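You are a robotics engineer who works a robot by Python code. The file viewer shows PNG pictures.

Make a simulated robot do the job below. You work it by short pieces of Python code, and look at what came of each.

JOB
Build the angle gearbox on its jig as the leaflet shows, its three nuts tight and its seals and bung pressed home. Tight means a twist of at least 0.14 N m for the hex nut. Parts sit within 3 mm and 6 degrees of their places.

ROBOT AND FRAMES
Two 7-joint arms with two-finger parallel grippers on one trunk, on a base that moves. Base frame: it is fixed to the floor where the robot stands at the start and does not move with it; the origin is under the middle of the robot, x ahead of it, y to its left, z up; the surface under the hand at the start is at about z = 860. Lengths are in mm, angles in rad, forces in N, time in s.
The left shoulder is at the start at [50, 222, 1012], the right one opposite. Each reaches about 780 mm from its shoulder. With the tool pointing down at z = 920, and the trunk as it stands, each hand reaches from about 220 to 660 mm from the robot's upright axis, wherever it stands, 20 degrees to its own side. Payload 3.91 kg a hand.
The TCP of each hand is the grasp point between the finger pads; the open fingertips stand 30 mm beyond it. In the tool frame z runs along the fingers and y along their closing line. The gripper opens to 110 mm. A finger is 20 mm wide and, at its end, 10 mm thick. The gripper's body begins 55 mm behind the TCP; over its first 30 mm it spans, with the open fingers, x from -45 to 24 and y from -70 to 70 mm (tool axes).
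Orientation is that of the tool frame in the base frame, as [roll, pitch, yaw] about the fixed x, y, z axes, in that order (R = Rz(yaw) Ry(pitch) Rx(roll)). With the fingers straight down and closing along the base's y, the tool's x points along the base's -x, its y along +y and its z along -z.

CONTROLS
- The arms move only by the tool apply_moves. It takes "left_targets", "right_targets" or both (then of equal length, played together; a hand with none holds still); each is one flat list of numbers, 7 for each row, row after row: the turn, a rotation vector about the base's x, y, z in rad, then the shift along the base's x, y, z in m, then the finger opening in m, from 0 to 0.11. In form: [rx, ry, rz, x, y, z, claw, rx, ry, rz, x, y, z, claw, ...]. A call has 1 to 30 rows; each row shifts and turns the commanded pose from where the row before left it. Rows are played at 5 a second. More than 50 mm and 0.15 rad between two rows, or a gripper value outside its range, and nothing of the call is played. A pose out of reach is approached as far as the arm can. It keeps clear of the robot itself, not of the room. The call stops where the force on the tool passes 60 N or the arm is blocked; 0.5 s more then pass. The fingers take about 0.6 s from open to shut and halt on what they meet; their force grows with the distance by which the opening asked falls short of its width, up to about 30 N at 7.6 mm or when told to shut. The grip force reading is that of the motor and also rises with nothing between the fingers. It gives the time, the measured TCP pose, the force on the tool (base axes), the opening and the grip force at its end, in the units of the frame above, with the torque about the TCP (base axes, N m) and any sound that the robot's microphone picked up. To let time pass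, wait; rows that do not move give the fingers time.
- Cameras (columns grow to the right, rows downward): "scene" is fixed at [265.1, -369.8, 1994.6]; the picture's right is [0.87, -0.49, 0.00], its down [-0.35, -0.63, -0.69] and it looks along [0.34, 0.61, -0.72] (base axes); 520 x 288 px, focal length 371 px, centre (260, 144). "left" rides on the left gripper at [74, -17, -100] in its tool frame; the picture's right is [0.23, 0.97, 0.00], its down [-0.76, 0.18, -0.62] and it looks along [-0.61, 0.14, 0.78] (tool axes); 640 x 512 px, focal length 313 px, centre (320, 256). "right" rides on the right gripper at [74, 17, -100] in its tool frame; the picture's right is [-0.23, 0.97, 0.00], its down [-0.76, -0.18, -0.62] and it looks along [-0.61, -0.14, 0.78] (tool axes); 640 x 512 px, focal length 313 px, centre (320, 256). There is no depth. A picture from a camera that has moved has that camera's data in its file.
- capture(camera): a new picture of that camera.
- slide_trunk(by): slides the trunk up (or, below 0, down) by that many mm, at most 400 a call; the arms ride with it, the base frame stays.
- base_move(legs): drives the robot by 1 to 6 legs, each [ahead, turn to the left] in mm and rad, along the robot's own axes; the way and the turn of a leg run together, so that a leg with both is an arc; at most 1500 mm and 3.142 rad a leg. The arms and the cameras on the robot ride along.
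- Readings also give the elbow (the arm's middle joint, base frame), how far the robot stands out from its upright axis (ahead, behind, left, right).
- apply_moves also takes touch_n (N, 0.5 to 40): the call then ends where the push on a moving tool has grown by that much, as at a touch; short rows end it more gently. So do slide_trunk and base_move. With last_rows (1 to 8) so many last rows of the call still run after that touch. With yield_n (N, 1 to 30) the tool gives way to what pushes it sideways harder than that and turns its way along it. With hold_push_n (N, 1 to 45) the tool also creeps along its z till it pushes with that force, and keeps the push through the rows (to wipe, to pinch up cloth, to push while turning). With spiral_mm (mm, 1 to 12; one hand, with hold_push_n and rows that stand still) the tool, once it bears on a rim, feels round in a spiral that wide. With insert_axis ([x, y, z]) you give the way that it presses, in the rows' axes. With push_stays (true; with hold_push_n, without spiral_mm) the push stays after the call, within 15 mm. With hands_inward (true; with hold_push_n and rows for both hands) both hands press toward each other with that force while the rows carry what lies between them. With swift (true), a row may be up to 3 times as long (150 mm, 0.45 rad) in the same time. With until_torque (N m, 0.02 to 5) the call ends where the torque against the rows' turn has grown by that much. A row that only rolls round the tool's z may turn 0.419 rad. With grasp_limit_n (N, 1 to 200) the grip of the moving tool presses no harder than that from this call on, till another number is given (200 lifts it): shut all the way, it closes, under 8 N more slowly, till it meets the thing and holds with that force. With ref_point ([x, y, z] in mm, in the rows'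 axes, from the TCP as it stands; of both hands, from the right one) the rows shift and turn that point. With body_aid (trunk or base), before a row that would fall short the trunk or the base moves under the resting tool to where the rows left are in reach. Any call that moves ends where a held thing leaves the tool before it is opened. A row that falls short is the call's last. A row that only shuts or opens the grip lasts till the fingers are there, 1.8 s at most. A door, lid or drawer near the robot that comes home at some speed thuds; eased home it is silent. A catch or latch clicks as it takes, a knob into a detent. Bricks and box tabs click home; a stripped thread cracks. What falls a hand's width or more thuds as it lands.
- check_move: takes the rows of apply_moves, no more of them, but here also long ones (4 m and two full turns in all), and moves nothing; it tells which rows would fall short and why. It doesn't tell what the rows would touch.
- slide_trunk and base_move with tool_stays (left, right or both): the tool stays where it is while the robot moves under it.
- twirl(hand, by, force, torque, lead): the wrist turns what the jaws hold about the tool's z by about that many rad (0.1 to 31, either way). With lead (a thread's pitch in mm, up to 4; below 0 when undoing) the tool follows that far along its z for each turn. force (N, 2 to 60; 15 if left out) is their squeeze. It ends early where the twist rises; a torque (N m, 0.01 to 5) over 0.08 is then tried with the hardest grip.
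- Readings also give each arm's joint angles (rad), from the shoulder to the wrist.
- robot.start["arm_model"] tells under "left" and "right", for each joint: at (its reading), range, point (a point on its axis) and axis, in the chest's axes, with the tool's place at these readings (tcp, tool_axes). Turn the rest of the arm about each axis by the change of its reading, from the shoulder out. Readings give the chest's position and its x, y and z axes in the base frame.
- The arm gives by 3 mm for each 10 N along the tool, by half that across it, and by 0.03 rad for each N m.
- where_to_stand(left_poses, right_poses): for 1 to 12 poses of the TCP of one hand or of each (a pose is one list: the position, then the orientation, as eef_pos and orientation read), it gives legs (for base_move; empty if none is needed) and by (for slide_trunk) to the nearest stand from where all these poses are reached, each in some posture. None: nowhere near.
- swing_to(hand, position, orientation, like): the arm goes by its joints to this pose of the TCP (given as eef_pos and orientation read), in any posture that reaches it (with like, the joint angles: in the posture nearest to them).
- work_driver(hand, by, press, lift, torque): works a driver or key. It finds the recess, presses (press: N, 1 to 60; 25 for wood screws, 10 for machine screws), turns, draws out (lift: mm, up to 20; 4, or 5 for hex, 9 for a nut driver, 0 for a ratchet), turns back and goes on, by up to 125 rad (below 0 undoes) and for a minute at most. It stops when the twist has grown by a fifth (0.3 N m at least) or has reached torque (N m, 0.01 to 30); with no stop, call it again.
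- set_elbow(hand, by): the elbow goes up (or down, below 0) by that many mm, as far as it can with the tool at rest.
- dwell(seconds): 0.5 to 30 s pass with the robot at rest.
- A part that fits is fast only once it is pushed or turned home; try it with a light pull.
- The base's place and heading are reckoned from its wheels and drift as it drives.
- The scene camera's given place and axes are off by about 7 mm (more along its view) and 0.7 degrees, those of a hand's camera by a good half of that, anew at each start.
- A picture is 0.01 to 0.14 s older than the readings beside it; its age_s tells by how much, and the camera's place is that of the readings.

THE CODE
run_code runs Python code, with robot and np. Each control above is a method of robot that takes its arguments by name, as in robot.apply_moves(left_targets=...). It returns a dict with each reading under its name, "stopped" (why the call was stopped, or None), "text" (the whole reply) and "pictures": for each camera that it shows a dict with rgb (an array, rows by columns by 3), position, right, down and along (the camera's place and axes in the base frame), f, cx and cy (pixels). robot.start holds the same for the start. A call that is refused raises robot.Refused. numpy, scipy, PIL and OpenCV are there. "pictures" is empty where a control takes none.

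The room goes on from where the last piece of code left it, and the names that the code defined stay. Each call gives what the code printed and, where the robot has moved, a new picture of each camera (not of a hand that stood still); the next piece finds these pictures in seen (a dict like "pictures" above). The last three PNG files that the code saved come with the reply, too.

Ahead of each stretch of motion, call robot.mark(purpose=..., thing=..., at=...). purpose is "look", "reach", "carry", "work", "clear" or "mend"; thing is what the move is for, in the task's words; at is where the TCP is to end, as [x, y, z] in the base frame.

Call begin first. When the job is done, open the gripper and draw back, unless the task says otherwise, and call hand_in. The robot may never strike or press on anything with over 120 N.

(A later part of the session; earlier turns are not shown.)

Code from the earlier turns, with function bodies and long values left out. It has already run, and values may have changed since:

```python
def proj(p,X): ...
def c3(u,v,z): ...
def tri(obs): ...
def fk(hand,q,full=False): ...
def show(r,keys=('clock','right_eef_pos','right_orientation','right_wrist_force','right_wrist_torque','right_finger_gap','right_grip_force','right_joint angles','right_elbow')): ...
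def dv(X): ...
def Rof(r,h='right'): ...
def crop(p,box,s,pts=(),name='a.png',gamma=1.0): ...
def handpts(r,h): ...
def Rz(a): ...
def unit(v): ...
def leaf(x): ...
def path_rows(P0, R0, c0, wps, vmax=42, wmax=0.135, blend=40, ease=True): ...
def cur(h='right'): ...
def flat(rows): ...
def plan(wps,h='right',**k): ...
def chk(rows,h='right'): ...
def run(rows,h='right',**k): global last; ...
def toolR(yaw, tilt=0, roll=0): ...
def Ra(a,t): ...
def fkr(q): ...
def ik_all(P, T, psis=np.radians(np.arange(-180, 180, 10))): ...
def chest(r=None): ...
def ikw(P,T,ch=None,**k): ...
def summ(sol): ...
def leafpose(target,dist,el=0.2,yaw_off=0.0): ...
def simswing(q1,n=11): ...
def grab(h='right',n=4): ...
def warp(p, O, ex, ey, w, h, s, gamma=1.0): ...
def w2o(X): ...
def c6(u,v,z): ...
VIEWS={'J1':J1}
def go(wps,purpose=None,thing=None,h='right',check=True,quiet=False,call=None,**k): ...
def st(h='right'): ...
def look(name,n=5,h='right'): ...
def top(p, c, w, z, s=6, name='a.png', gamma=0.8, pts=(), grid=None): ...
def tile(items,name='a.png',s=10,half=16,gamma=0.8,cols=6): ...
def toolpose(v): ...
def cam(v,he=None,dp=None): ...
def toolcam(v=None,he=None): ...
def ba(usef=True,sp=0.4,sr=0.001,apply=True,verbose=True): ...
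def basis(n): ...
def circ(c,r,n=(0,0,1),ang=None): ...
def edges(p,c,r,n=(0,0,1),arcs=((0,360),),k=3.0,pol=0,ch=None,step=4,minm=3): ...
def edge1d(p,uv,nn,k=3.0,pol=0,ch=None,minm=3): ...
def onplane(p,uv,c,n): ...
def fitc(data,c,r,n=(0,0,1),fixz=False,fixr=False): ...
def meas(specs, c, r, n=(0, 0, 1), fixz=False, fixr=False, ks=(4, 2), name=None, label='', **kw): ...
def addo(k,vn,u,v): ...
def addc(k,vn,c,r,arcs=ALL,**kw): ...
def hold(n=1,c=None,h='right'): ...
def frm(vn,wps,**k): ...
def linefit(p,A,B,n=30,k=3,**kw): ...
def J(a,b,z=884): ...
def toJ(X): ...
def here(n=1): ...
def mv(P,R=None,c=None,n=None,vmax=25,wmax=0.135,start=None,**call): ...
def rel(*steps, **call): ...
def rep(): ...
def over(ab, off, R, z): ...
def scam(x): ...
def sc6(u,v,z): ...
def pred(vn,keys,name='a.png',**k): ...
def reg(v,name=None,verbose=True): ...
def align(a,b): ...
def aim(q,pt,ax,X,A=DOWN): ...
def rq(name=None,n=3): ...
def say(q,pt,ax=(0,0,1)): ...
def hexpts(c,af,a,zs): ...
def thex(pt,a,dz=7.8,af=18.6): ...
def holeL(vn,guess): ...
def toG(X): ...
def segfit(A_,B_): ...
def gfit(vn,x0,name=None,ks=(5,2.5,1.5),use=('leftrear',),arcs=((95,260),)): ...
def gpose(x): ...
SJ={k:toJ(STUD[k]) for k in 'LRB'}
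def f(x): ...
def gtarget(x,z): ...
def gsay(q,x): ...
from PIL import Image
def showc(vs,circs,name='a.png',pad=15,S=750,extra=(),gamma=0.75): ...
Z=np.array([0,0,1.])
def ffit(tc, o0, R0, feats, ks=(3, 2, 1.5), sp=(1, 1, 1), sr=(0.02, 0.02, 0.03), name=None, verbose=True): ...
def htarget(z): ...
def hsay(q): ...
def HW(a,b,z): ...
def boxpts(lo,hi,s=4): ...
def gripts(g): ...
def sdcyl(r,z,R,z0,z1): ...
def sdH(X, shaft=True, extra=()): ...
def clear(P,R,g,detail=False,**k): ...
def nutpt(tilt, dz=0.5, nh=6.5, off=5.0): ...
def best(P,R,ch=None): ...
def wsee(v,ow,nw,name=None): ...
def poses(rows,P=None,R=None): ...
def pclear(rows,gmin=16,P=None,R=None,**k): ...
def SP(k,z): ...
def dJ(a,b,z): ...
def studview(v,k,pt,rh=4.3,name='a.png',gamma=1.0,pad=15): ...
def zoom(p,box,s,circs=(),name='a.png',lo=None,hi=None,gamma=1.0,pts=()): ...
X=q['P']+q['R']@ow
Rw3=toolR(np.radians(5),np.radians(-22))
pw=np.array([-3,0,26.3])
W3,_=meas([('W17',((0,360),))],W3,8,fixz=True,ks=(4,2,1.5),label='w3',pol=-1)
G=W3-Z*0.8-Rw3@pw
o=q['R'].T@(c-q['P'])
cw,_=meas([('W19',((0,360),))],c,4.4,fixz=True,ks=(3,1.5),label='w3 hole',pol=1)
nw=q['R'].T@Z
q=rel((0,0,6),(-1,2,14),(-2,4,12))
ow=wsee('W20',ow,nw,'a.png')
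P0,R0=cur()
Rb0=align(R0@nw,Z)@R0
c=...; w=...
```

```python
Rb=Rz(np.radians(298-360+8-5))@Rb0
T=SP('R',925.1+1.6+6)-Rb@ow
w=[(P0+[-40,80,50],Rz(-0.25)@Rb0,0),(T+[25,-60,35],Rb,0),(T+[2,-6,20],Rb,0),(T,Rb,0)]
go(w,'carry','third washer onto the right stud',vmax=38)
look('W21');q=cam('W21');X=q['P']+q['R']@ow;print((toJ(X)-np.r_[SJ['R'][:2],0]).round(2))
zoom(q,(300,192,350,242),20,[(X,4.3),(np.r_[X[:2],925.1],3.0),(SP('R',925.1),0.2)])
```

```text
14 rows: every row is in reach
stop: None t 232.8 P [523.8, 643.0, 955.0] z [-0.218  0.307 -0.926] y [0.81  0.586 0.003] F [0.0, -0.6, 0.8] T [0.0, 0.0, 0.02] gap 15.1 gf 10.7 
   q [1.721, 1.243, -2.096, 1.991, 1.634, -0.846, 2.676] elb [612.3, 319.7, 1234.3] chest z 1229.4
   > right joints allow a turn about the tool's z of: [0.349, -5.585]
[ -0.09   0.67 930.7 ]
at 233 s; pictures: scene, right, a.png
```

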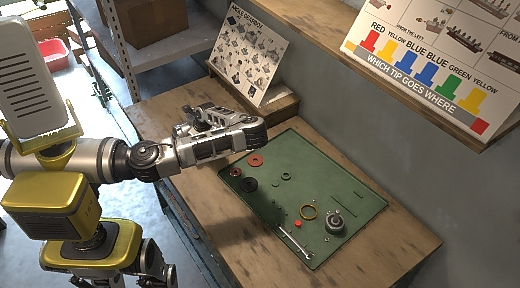

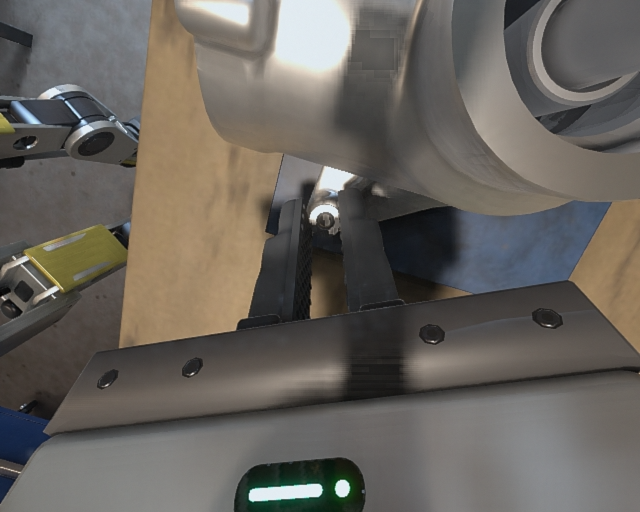

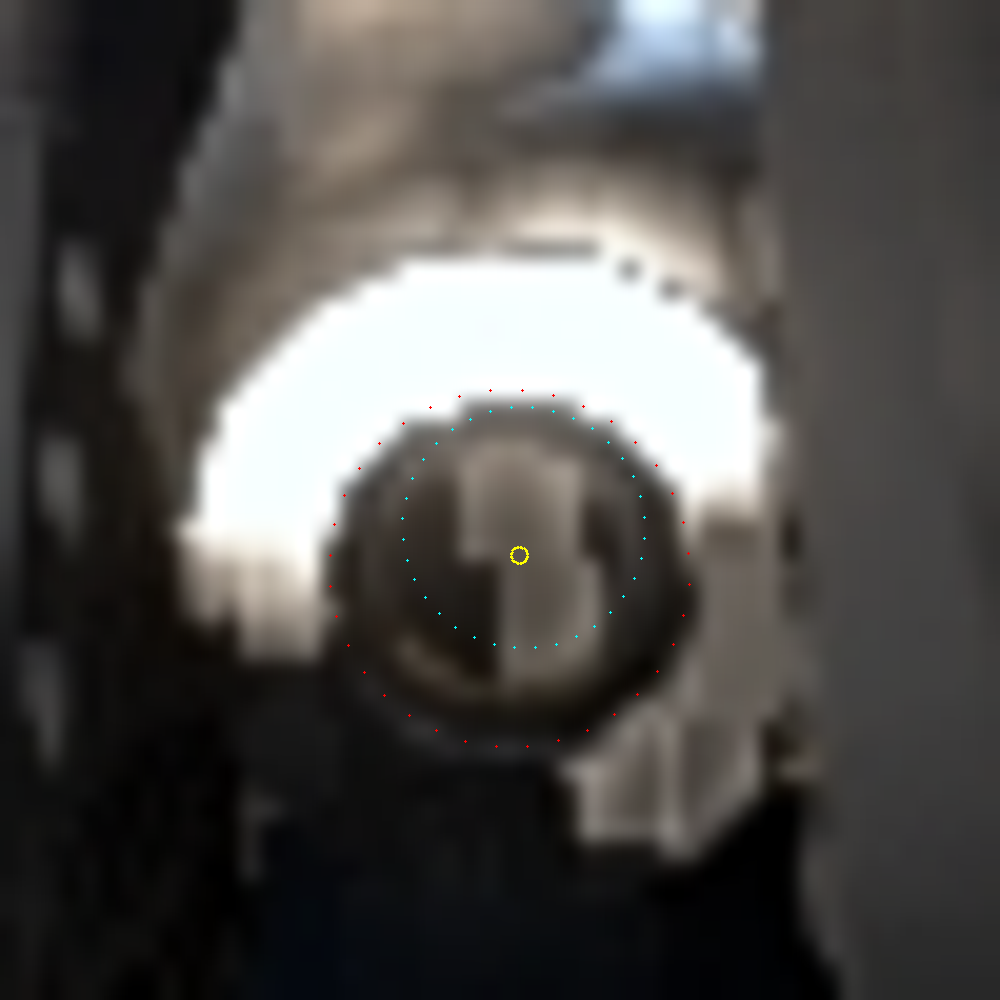

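```python
def pixd(q,a,b,z=925.1,box=(300,192),s=20):
    A,B=onplane(q,np.array([a,b],float)/s+box,[0,0,z],Z);return A-B
d=pixd(q,(512,562),(526,537));print(d)
q=rel((d[0],d[1],-2),(0,0,-2),(0,0,-2),(0,0,-2.5),(0,0,-2.5),touch_n=2.5)
look('W22');q=cam('W22');X=q['P']+q['R']@ow;print((toJ(X)-np.r_[SJ['R'][:2],0]).round(2))
zoom(q,(300,192,350,242),20,[(X,4.3),(np.r_[X[:2],925.1],3.0)])
```

```text
[-0.06  -0.714  0.   ]
  now [523.88 642.53 943.6 ] J [-35.62 -70.61 943.6 ] z [-0.219  0.307 -0.926] F [-0.3, 1.3, 0.2] T [0.0, -0.01, 0.01] gap 15.1 gf 11.4 None
[ -0.29   0.06 919.61]
at 234 s; pictures: scene, right, a.png
```

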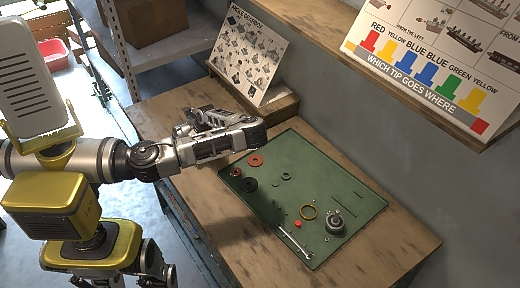

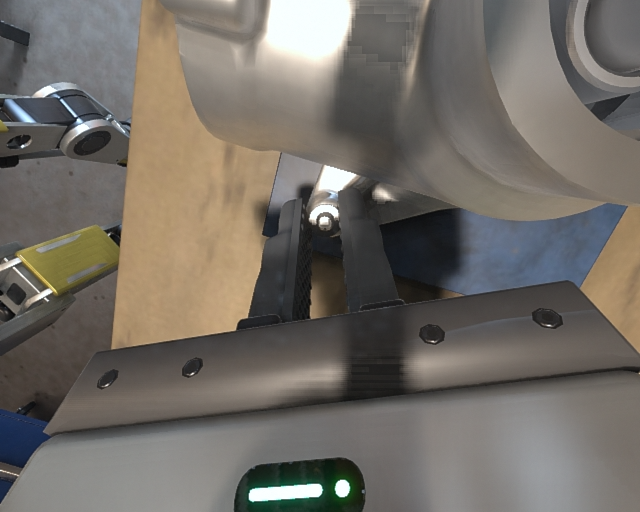

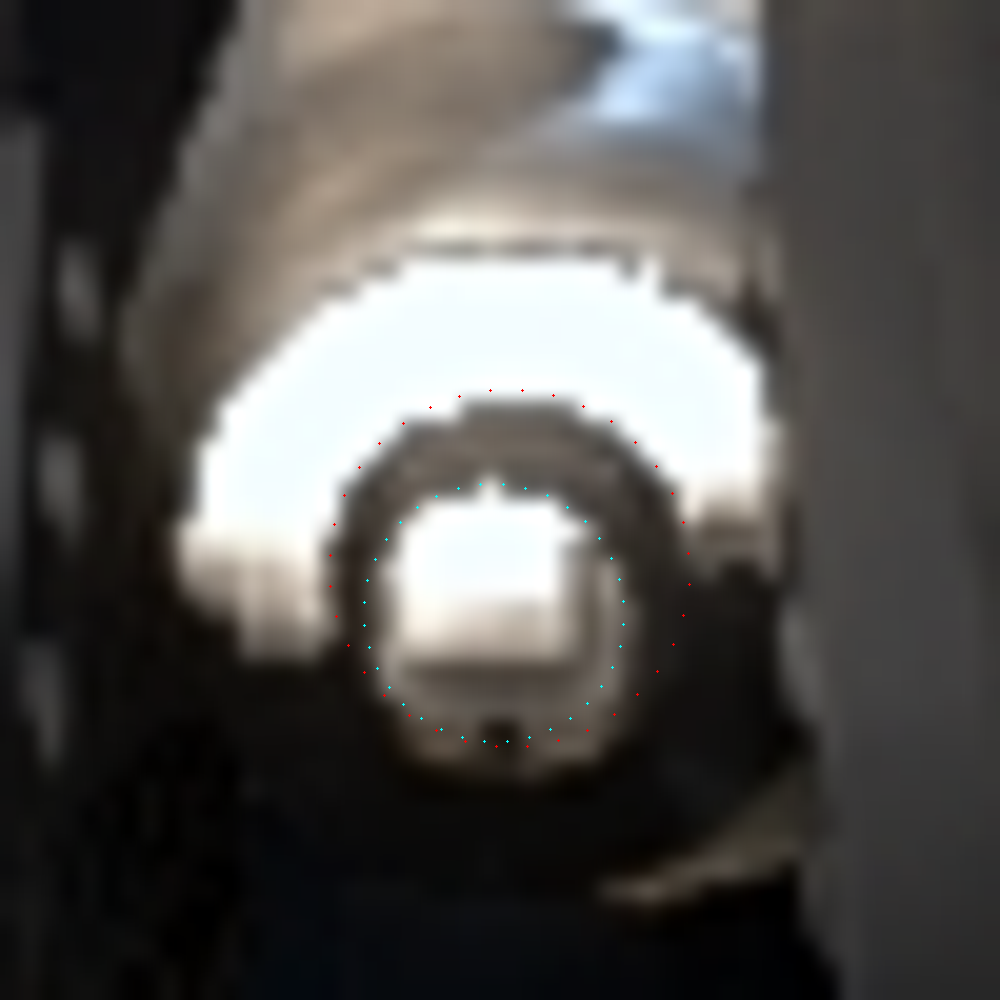

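```python
robot.mark(purpose='clear',thing='third washer',at=[float(x) for x in q['P']])
q=rel((0,0,0,22),(0,0,0.5,22),(0,0,5,22),(1,-3,14,22),grasp_limit_n=200)
look('W23');q=cam('W23')
zoom(q,(295,165,365,235),14,[(SP('R',913.2),8),(SP('R',925.1),3.0)])
NUT={'A':np.array([827.1,248.3,870.2]),'B':np.array([843.0,176.5,870.2]),'C':np.array([776.8,93,870.2])}
out=Image.new('RGB',(1800,1080))
for i,(k,vs) in enumerate((('A',['W9','W10','W11','W12','H5']),('B',['W9','W10','W11','W12','H5']),('C',['W1','W4','W17','W18','W20']))):
    for j,v in enumerate(vs):
        out.paste(top(cam(v),NUT[k],(24,24),870.2,15,None,0.8,grid=5),(360*j,360*i))
out.save('b.png')
```

```text
now [524.63 640.34 965.1 ] J [-35.18 -72.88 965.1 ] z [-0.218  0.307 -0.926] F [0.3, 0.7, 0.2] T [0.0, 0.04, 0.0] gap 22.2 gf 0.0 None
at 236 s; pictures: scene, right, a.png, b.png
```

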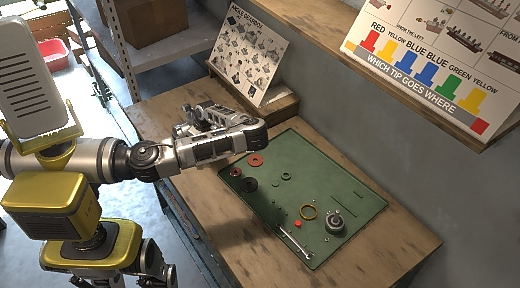

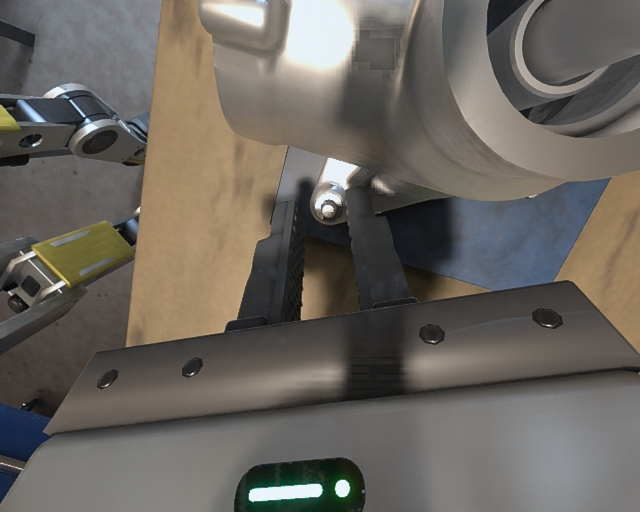

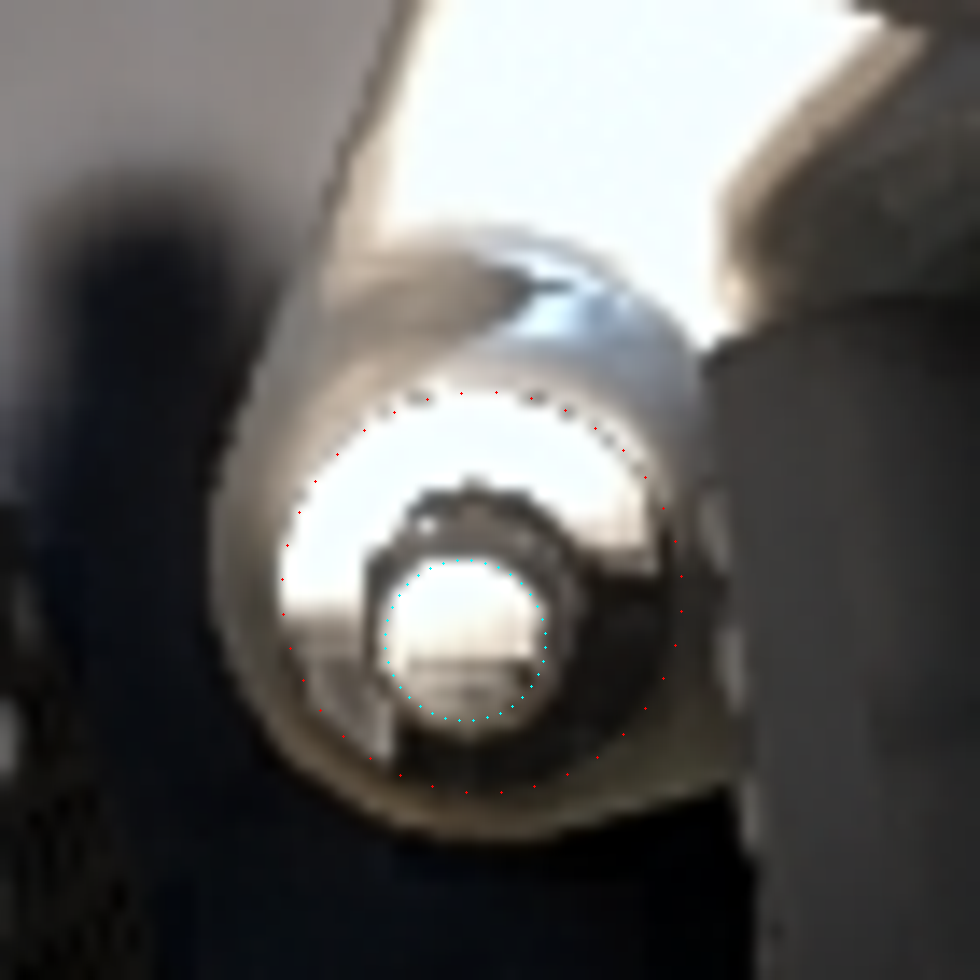

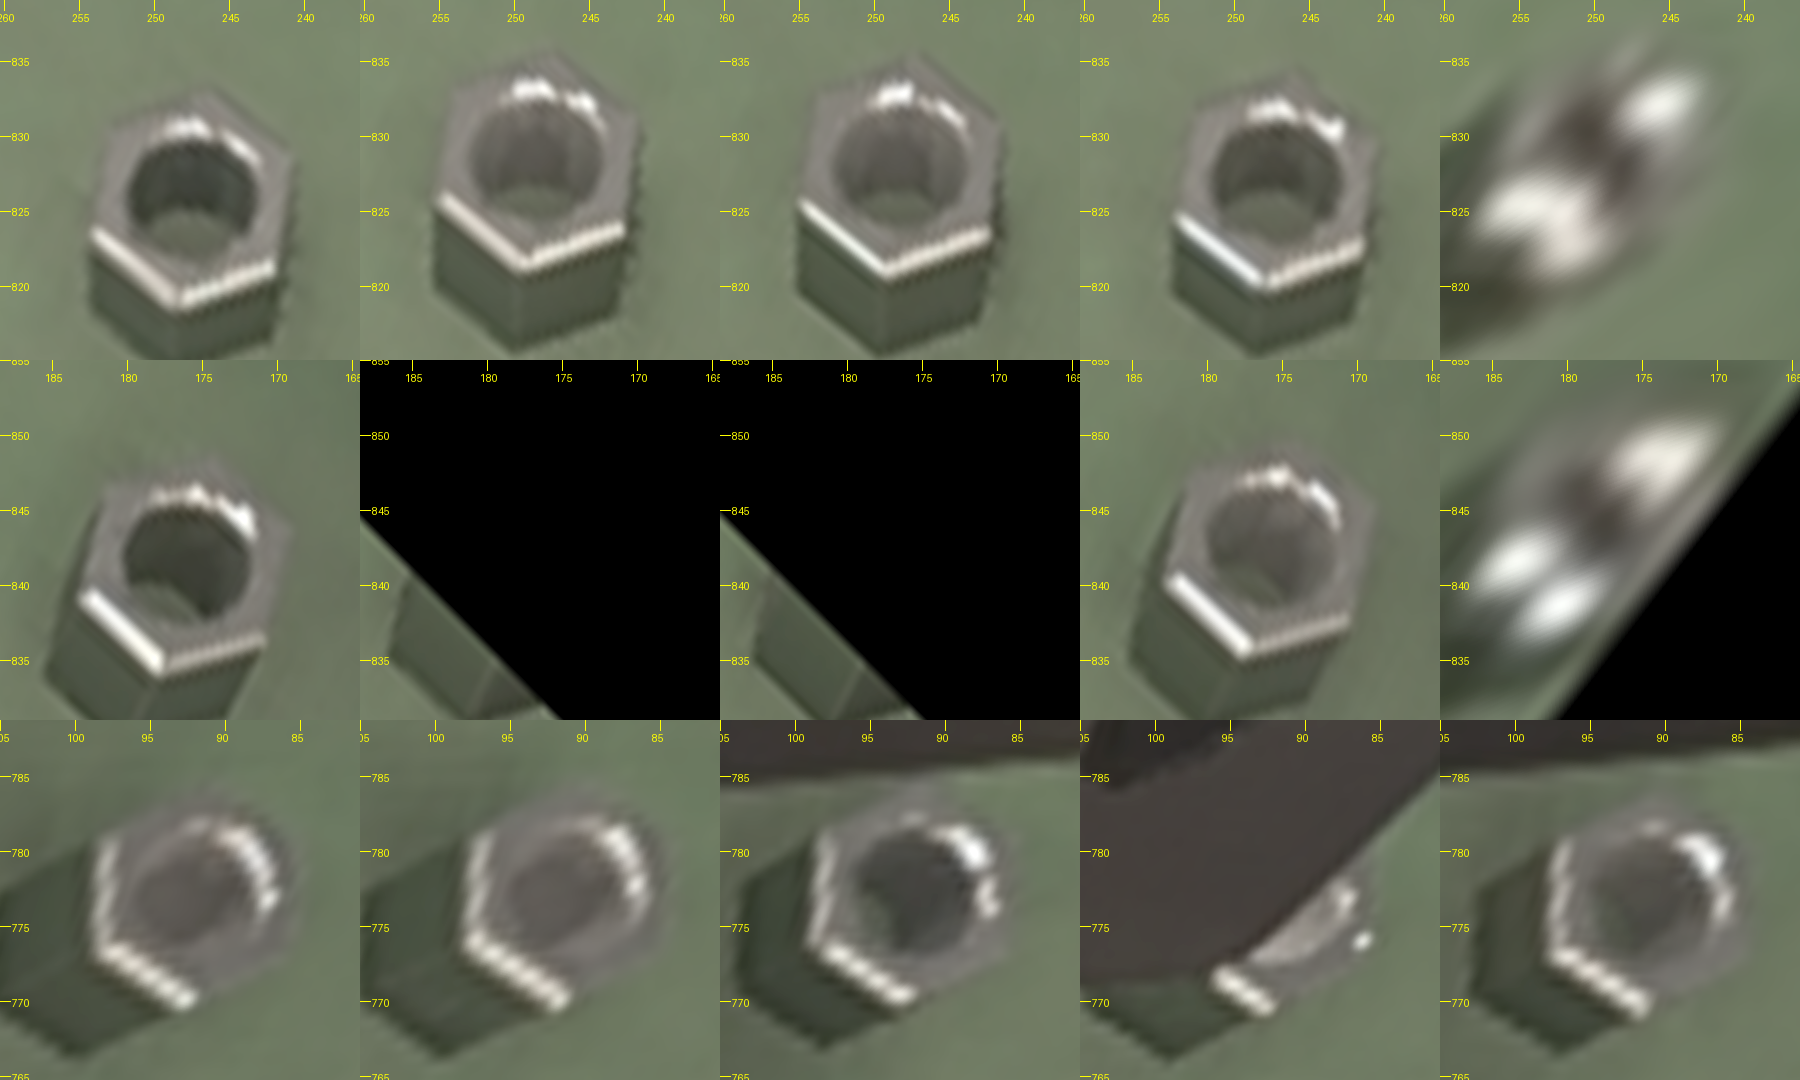

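```python
PC=np.array([823.8,121.7,0])
for v in VIEWS:
    p=cam(v);uv=proj(p,np.array([PC+Z*z for z in (863,915,969)]));d=(PC+Z*900-p['position'])
    if d@p['along']>0 and (uv[:,0]>-20).any() and (uv[:,0]<660).any() and (uv[:,1]>0).any() and (uv[:,1]<365-0.128*uv[:,0]).any(): print(v,uv.round(0).tolist(),round(np.linalg.norm(d)))
```

```text
T1 [[76.0, 244.0], [49.0, 270.0], [14.0, 304.0]] 499
T2 [[175.0, 147.0], [154.0, 168.0], [124.0, 198.0]] 330
C1 [[497.0, -832.0], [806.0, -2290.0], [-286.0, 2857.0]] 206
C2 [[685.0, -1753.0], [-806.0, 5425.0], [106.0, 1037.0]] 177
B1 [[378.0, 272.0], [389.0, 323.0], [407.0, 403.0]] 230
B2 [[393.0, 309.0], [409.0, 380.0], [437.0, 499.0]] 201
B3 [[391.0, 310.0], [406.0, 382.0], [431.0, 501.0]] 203
B4 [[498.0, 210.0], [551.0, 272.0], [655.0, 394.0]] 178
B5 [[510.0, 224.0], [573.0, 294.0], [702.0, 441.0]] 170
S1 [[68.0, 155.0], [33.0, 176.0], [-16.0, 205.0]] 409
S2 [[25.0, 180.0], [-24.0, 209.0], [-97.0, 252.0]] 370
M1 [[-20.0, 231.0], [-23.0, 299.0], [-26.0, 376.0]] 343
M4 [[-18.0, 213.0], [-20.0, 276.0], [-22.0, 347.0]] 364
V1 [[85.0, 247.0], [43.0, 290.0], [-20.0, 356.0]] 308
V2 [[56.0, 273.0], [1.0, 329.0], [-87.0, 417.0]] 290
K1 [[198.0, 216.0], [184.0, 266.0], [163.0, 337.0]] 251
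K2 [[171.0, 292.0], [148.0, 372.0], [112.0, 498.0]] 209
K3 [[172.0, 292.0], [148.0, 372.0], [112.0, 498.0]] 209
K4 [[172.0, 292.0], [148.0, 372.0], [112.0, 498.0]] 209
K5 [[189.0, 236.0], [172.0, 295.0], [147.0, 380.0]] 232
K6 [[188.0, 236.0], [171.0, 295.0], [146.0, 381.0]] 232
W9 [[5.0, 67.0], [-130.0, 29.0], [-463.0, -63.0]] 246
W12 [[5.0, 56.0], [-125.0, 18.0], [-433.0, -74.0]] 255
W15 [[-1367.0, -1546.0], [-3285.0, -3454.0], [22832.0, 22532.0]] 737
at 236 s; pictures: none, as the robot has not moved
```

```python
showc(['T2','B1','B4','V1','K1','K5','W9','W4','S1'],[(PC+Z*863.3,35),(PC+Z*895,35),(PC+Z*915,31),(PC+Z*969,7.5)],'a.png',S=620,pad=10)
```

```text
at 236 s; pictures: a.png
```

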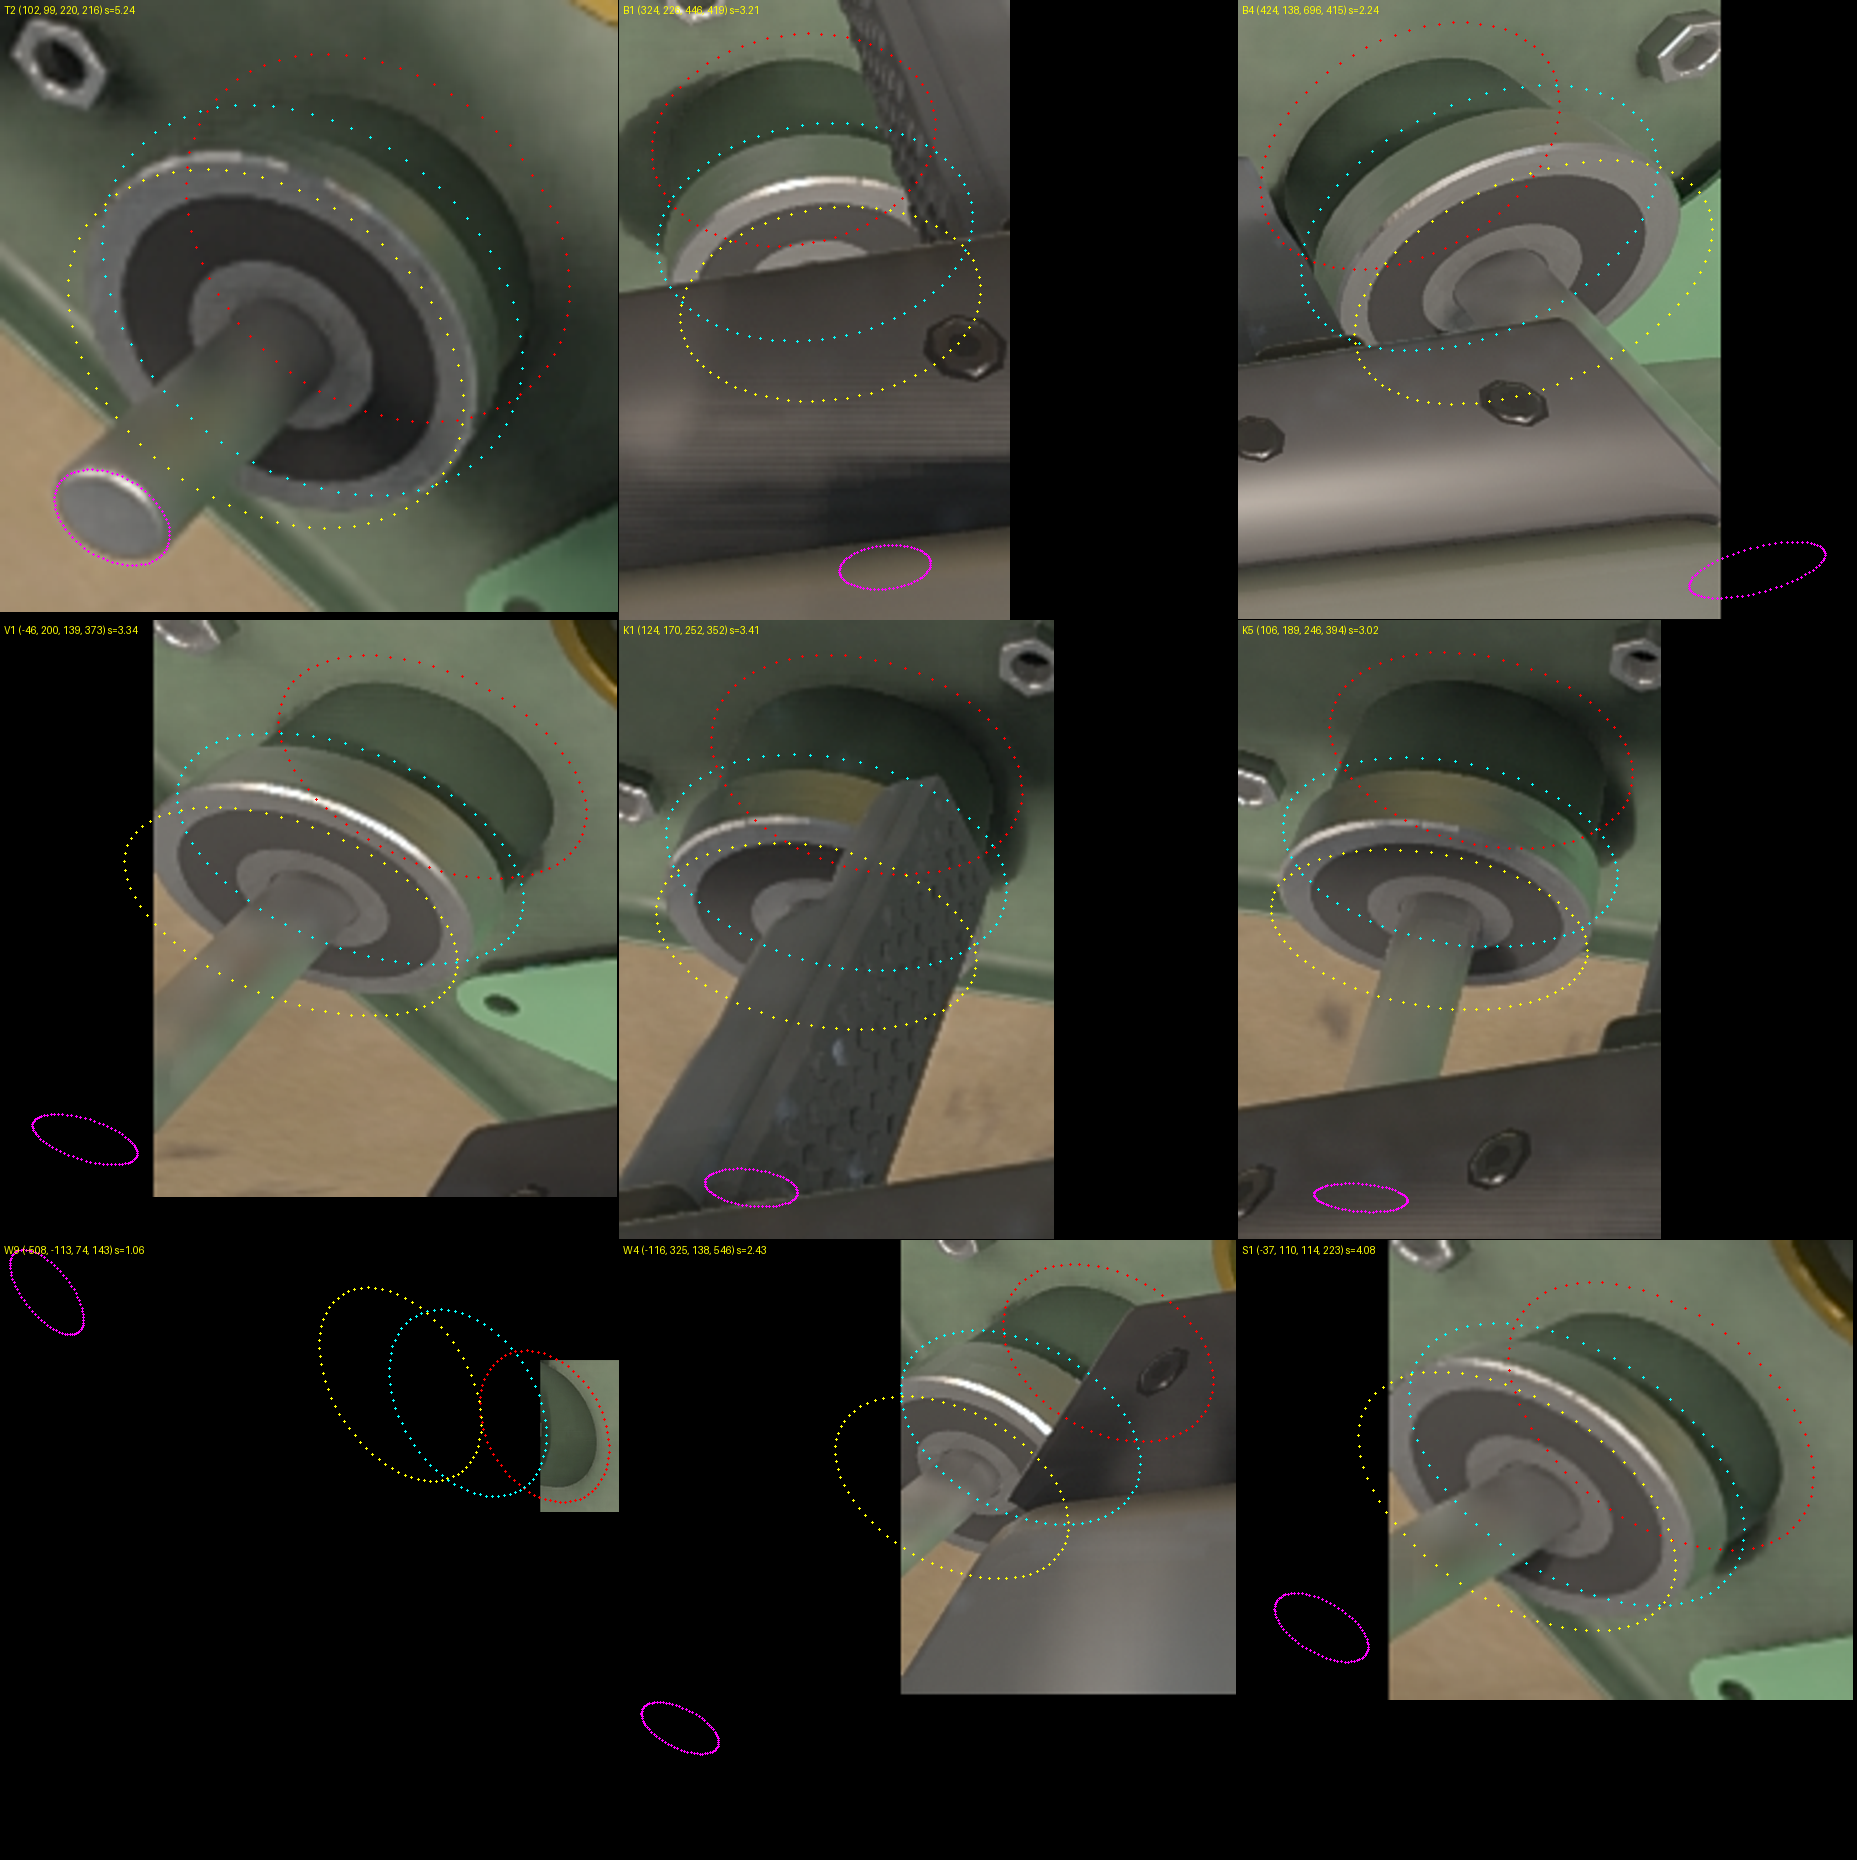

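```python
OB={'pin':[(823.8,121.7,31.5,863,909.5),(823.8,121.7,7.7,863,969.5)],'ring':[(778,211,32,863,876)],'bung':[(715,176,11,863,889)]}
def oclear(P,R,g,skip=()):
    out={}
    for n,pts in gripts(g).items():
        W=P+pts@R.T;out[n]=round(float(min(sdcyl(np.hypot(W[:,0]-o[0],W[:,1]-o[1]),W[:,2],o[2],o[3],o[4]).min() for k,v in OB.items() if k not in skip for o in v)),1)
    return out
NY={'A':-9,'B':-14,'C':-6}
for k in 'ABC':
  for tl in (-20,-27,30):
    pt=nutpt(np.radians(tl))
    for m in range(-2,4):
        y=NY[k]+60*m;R=toolR(np.radians(y),np.radians(tl));P=NUT[k]*[1,1,0]+Z*863.5-R@pt
        b=best(P,R);c=oclear(P,R,20)
        if min(c.values())>3 and b: print(k,tl,y,c,{kk:(v[0],float(v[1]),v[2][6]) for kk,v in b.items() if kk[0]==0})
```

```text
A -20 -129 {'fing': 17.4, 'body': 20.7, 'wrist': 53.4, 'cam': 91.5} {(0, 0): (50, 0.6, 2.33), (0, 1): (50, 0.6, -0.81)}
A -20 -69 {'fing': 8.0, 'body': 27.0, 'wrist': 44.9, 'cam': 103.1} {(0, 0): (20, 0.31, 0.95), (0, 1): (20, 0.31, -2.19)}
A -20 51 {'fing': 14.1, 'body': 85.0, 'wrist': 131.9, 'cam': 84.7} {(0, 0): (100, 0.45, -0.69), (0, 1): (100, 0.45, 2.45)}
A -20 111 {'fing': 7.4, 'body': 70.4, 'wrist': 137.0, 'cam': 69.3} {(0, 0): (90, 0.55, -1.33), (0, 1): (90, 0.55, 1.81)}
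A -20 171 {'fing': 9.0, 'body': 55.5, 'wrist': 103.1, 'cam': 83.3} {(0, 0): (70, 0.46, -2.51), (0, 1): (60, 0.5, 0.55)}
A -27 -129 {'fing': 15.0, 'body': 13.5, 'wrist': 42.5, 'cam': 76.1} {(0, 0): (50, 0.65, 2.27), (0, 1): (50, 0.65, -0.87)}
A -27 111 {'fing': 7.5, 'body': 69.9, 'wrist': 145.3, 'cam': 87.0} {(0, 0): (90, 0.57, -1.24), (0, 1): (90, 0.57, 1.91)}
A -27 171 {'fing': 7.5, 'body': 46.1, 'wrist': 110.7, 'cam': 81.5} {(0, 0): (60, 0.48, -2.53), (0, 1): (70, 0.42, 0.71)}
A 30 -69 {'fing': 7.5, 'body': 69.8, 'wrist': 145.1, 'cam': 137.1} {(0, 0): (100, 0.58, 2.0), (0, 1): (100, 0.58, -1.14)}
A 30 -9 {'fing': 6.7, 'body': 54.6, 'wrist': 110.9, 'cam': 81.3} {(0, 0): (40, 0.68, 0.42), (0, 1): (70, 0.4, -2.39)}
A 30 51 {'fing': 13.8, 'body': 19.1, 'wrist': 38.5, 'cam': 31.5} {(0, 0): (50, 0.63, -0.9), (0, 1): (50, 0.63, 2.24)}
B -20 106 {'fing': 4.7, 'body': 41.8, 'wrist': 81.0, 'cam': 32.3} {(0, 0): (80, 0.61, -1.53), (0, 1): (80, 0.61, 1.61)}
B -27 106 {'fing': 5.6, 'body': 47.8, 'wrist': 93.7, 'cam': 39.2} {(0, 0): (80, 0.58, -1.43), (0, 1): (90, 0.58, 1.77)}
B 30 -74 {'fing': 6.1, 'body': 39.6, 'wrist': 99.3, 'cam': 78.1} {(0, 0): (90, 0.61, 1.81), (0, 1): (90, 0.59, -1.33)}
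C -20 -126 {'fing': 5.6, 'body': 45.3, 'wrist': 81.7, 'cam': 33.3} {(0, 0): (40, 0.47, 1.82), (0, 1): (40, 0.47, -1.32)}
C -27 -126 {'fing': 6.5, 'body': 56.1, 'wrist': 94.8, 'cam': 40.7} {(0, 0): (40, 0.5, 1.75), (0, 1): (40, 0.5, -1.39)}
C 30 54 {'fing': 7.0, 'body': 43.0, 'wrist': 100.6, 'cam': 139.6} {(0, 0): (40, 0.51, -1.43), (0, 1): (40, 0.51, 1.71)}
at 236 s; pictures: none, as the robot has not moved
```

```python
tN=np.radians(-20);ptN=nutpt(tN,0.5,off=4.5);print(ptN)
RA=toolR(np.radians(51),tN)
P0,R0=cur()
G=NUT['A']*[1,1,0]+Z*863.5-RA@ptN
w=[(P0+[15,-40,20],R0,22),(P0+[90,-150,25],toolR(np.radians(-25),tN),22),(G+[-15,15,70],RA,21),(G+[0,0,22],RA,21)]
assert pclear(plan(w))>6
go(w,'reach','first nut')
look('N1');q=cam('N1')
top(q,NUT['A'],(30,30),870.2,30,'a.png',0.8,pts=hexpts(NUT['A'],13,np.radians(51+30),[870.2]),grid=5)
```

```text
[-5.942  0.    32.009]
clearance {'fing': (14.7, 0), 'body': (27.7, 0), 'wrist': (86.0, 0), 'cam': (24.8, 0)}
18 rows: every row is in reach
stop: None t 239.6 P [830.8, 251.8, 916.1] z [-0.212 -0.269 -0.94 ] y [-0.777  0.63  -0.005] F [0.1, -0.4, 0.9] T [0.01, 0.01, 0.0] gap 22.2 gf 0.0 
   q [1.295, 1.381, -2.028, 0.593, 1.944, -1.408, -0.66] elb [604.3, 277.7, 1203.0] chest z 1232.9
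   > right joints allow a turn about the tool's z of: [3.665, -2.269]
at 240 s; pictures: scene, right, a.png
```

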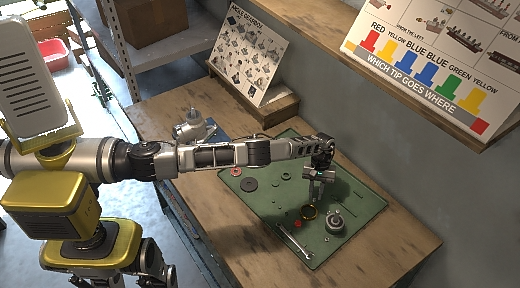

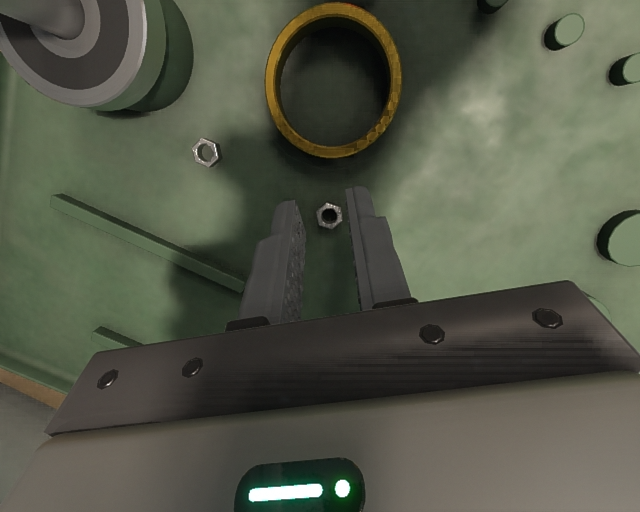

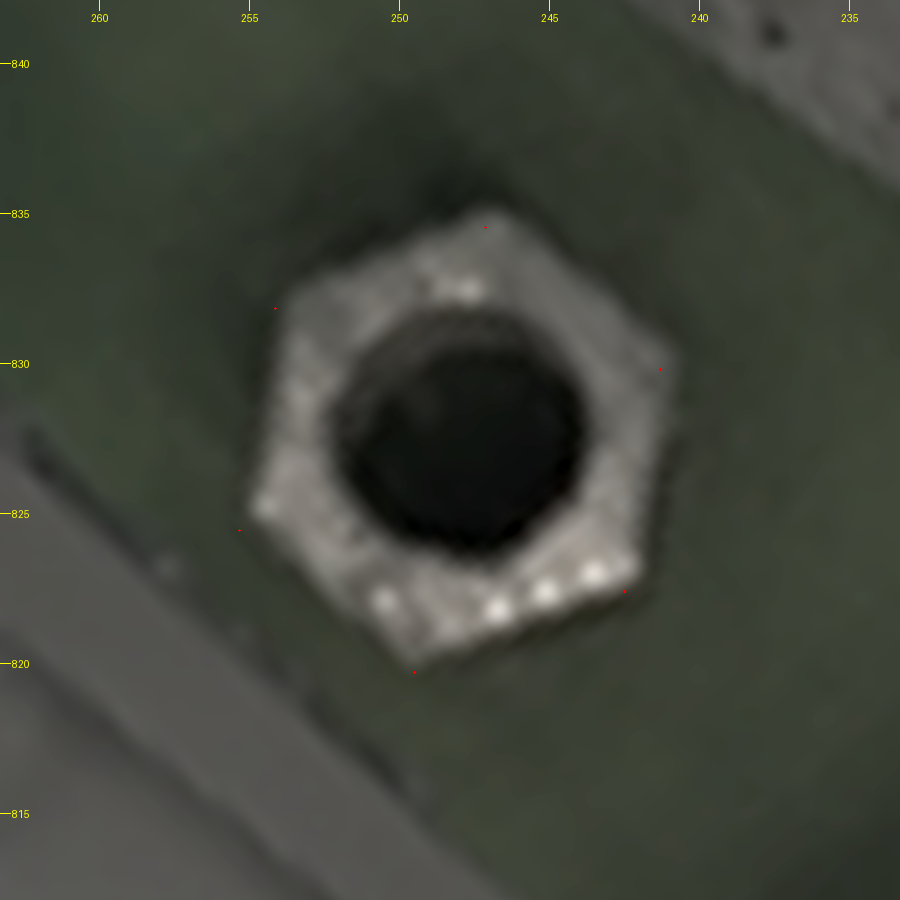

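```python
nA,_=meas([('N1',((0,360),))],np.array([827.7,247.9,870.2]),4.3,fixz=True,ks=(2,1.5),label='nut hole',pol=1)
q=cam('N1');G=nA*[1,1,0]+Z*863.5-RA@ptN;d=G-q['P'];print(d)
q=rel((d[0]*.6,d[1]*.6,d[2]*0.45,19),(d[0]*.4,d[1]*.4,d[2]*0.33),(0,0,d[2]*0.12),(0,0,d[2]*0.1),(0,0,-0.7),touch_n=2.5)
look('N2');q=cam('N2')
c,_=meas([('N2',((0,360),))],nA,4.3,fixz=True,ks=(3,1.5),label='nut hole',pol=1)
print(q['R'].T@(c-q['P']),'corner z',(q['P']+q['R']@[-10,0,30])[2])
zoom(q,(290,180,360,250),14,[(c,4.3)])
```

```text
nut hole c [827.64 247.91 870.2 ] dia 8.72 err 0.11 n 90
[  0.599   0.835 -20.534]
  now [831.03 252.43 895.08] J [ 214.73 -499.38  895.08] z [-0.212 -0.269 -0.94 ] F [0.3, 0.1, 1.4] T [0.04, 0.05, 0.02] gap 19.1 gf 0.0 None
nut hole c [827.4  247.47 870.2 ] dia 8.6 err 0.12 n 90
[-2.747 -0.174 25.481] corner z 863.4710235670897
at 241 s; pictures: scene, right, a.png
```

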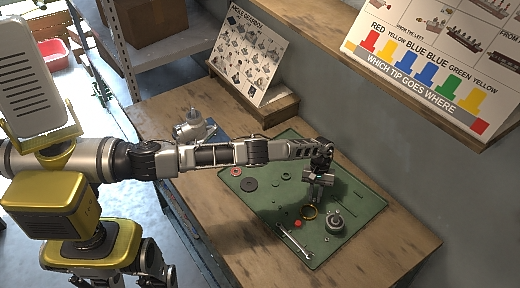

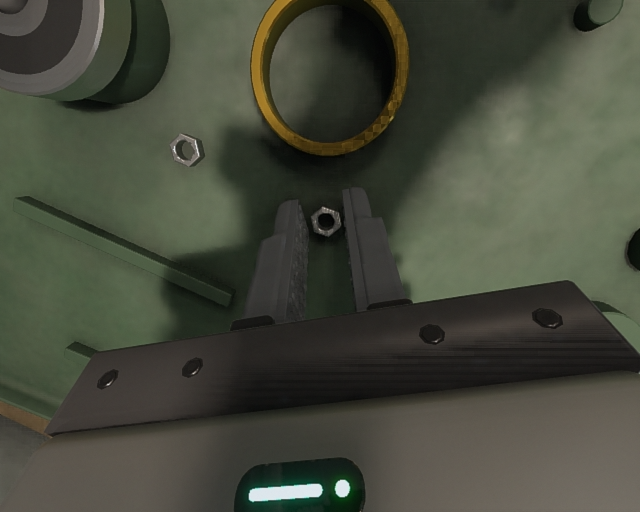

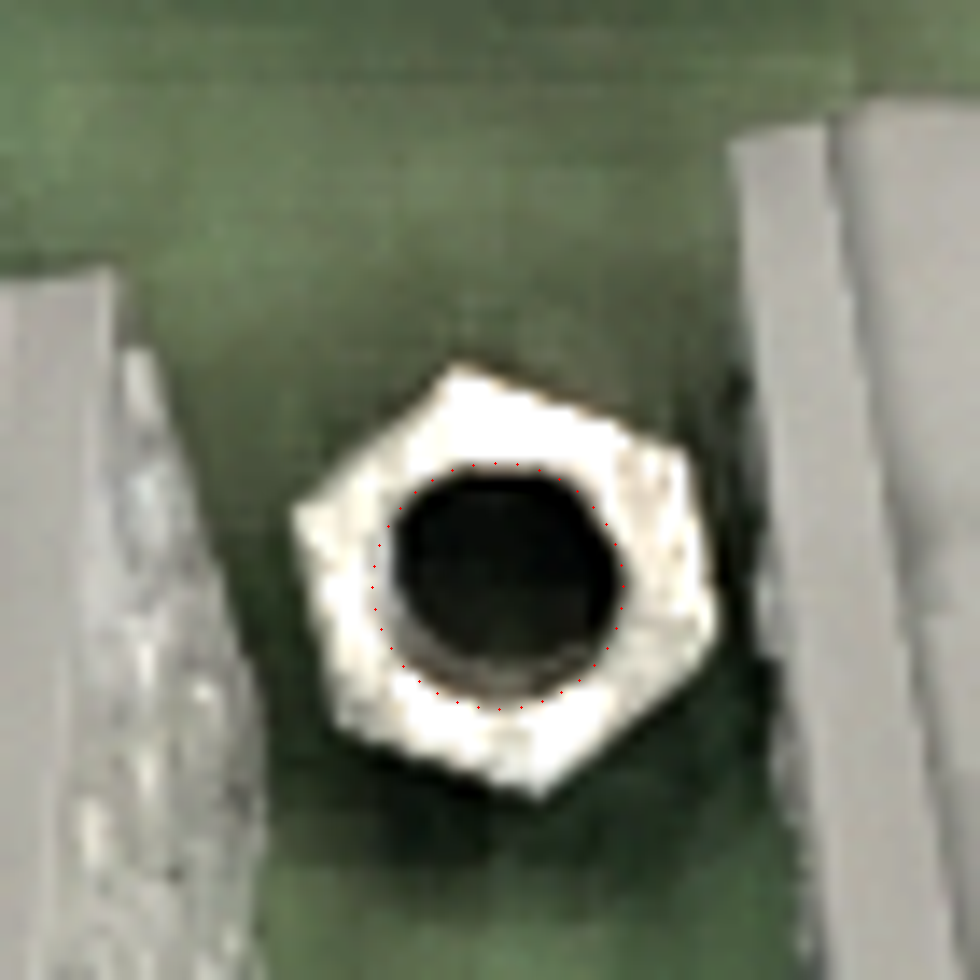

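```python
q=rel((0,0,0.2,0),(0,0,0,0),grasp_limit_n=15)
look('N3');q=cam('N3')
cn,_=meas([('N3',((0,360),))],c,4.3,fixz=True,ks=(3,1.5),label='nut hole',pol=1)
on=q['R'].T@(cn-q['P']);nn_=q['R'].T@Z;print(on)
robot.mark(purpose='carry',thing='first nut onto the rear stud',at=[float(x) for x in SP('B',955)])
q=rel((0,0,6),(-2,2,14),(-5,8,14))
look('N4');on=wsee('N4',on,nn_)
tc=toolcam('N4');zoom(tc,(290,180,360,250),14,[(on,4.3,nn_),(on-nn_*6.7,4.0,nn_)])
P0,R0=cur()
Rb=align(R0@nn_,Z)@R0;Rb=Rz(np.radians(68-51))@Rb
T=SP('B',925.1+6.7+7)+np.r_[dJ(0.6,0,0)]-Rb@on
w=[(P0+[-40,70,45],Rb,0),(T+[35,-70,25],Rb,0),(T+[3,-3,18],Rb,0),(T,Rb,0)]
pclear(plan(w));c=chk(plan(w))
```

```text
now [831.65 252.62 895.38] J [ 215.37 -499.28  895.38] z [-0.216 -0.265 -0.94 ] F [-0.9, 0.5, 3.4] T [0.01, 0.05, 0.01] gap 12.3 gf 14.9 None
nut hole c [827.71 247.67 870.2 ] dia 8.61 err 0.19 n 90
[-2.682 -0.074 25.823]
  now [823.6  262.78 929.89] J [ 208.8  -488.11  929.89] z [-0.212 -0.268 -0.94 ] F [0.4, 0.1, -0.2] T [0.02, -0.04, 0.0] gap 12.2 gf 15.5 None
washer in hand [-2.52 -0.1  25.88] hole 8.96 err 0.14
clearance {'fing': (16.1, 13), 'body': (20.9, 13), 'wrist': (79.0, 13), 'cam': (25.0, 13)}
14 rows: every row is in reach
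at 243 s; pictures: scene, right, a.png
```

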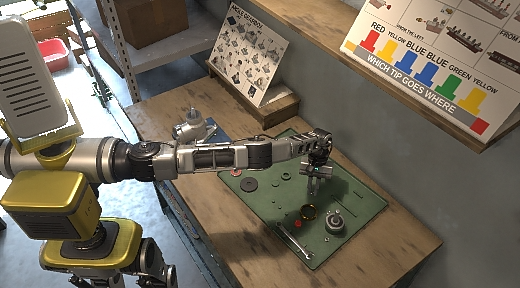

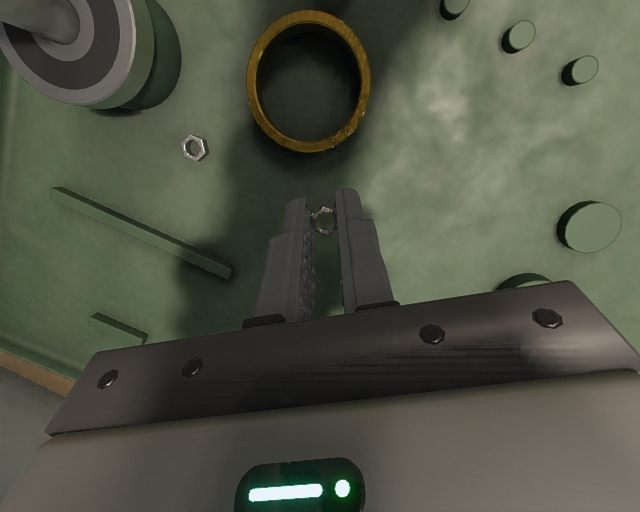

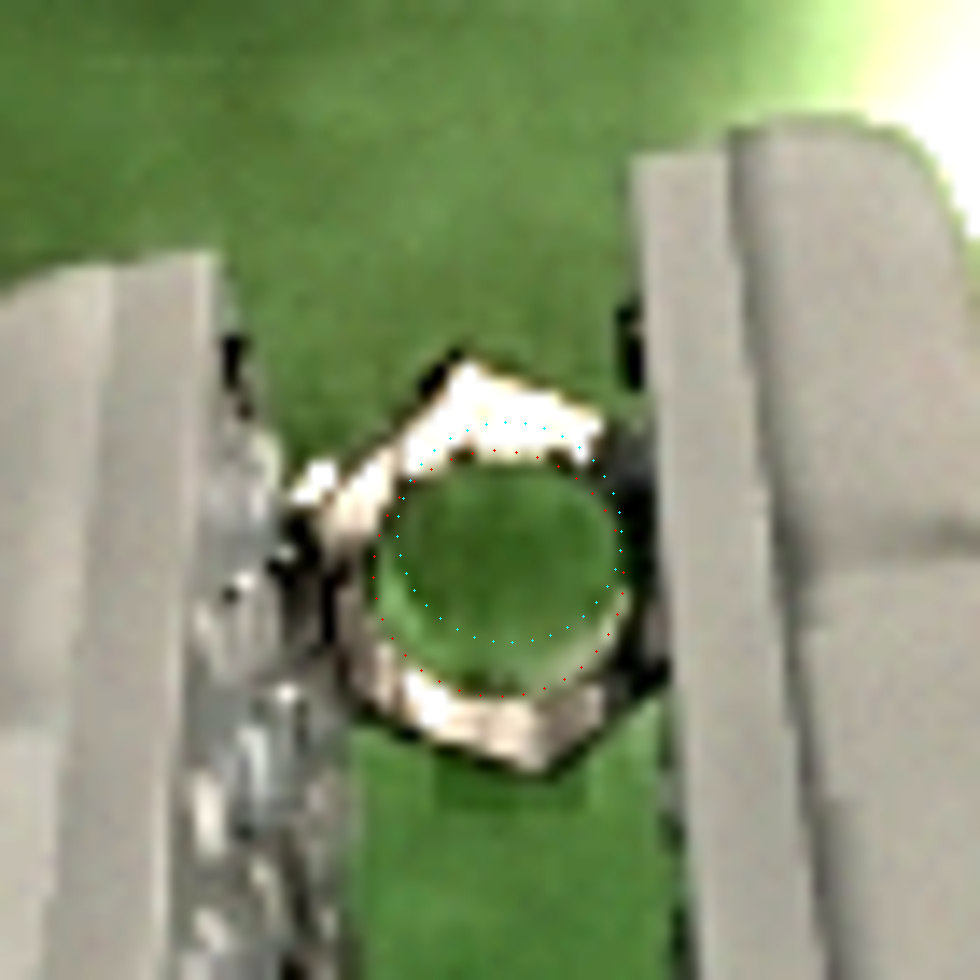

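```python
go(w,'carry','first nut onto the rear stud',check=False,vmax=38)
def nview(v,k,name='a.png',**kw):
    look(v);q=cam(v);X=q['P']+q['R']@on;print('nut top',(toJ(X)-np.r_[SJ[k][:2],0]).round(2),'axis',(q['R']@nn_).round(3))
    zoom(q,(300,192,350,242),20,[(X,4.3),(np.r_[X[:2],925.1],3.0),(SP(k,925.1),0.2)],name,**kw);print('aligned stud at',((proj(q,np.r_[X[:2],925.1])-(300,192))*20).round(),'hole',((proj(q,X)-(300,192))*20).round());return q
q=nview('N5','B')
```

```text
stop: None t 246.7 P [641.8, 735.2, 962.2] z [-0.129 -0.321 -0.938] y [-0.927  0.375 -0.001] F [-0.3, 0.4, 0.9] T [0.04, -0.04, -0.05] gap 12.2 gf 15.2 
   q [1.484, 0.475, -1.799, 0.651, 1.756, -1.7, 0.047] elb [551.8, 538.6, 1198.8] chest z 1229.1
   > right joints allow a turn about the tool's z of: [2.967, -2.967]
nut top [  1.71  -0.96 937.16] axis [0.001 0.003 1.   ]
aligned stud at [540. 480.] hole [512. 581.]
at 247 s; pictures: scene, right, a.png
```

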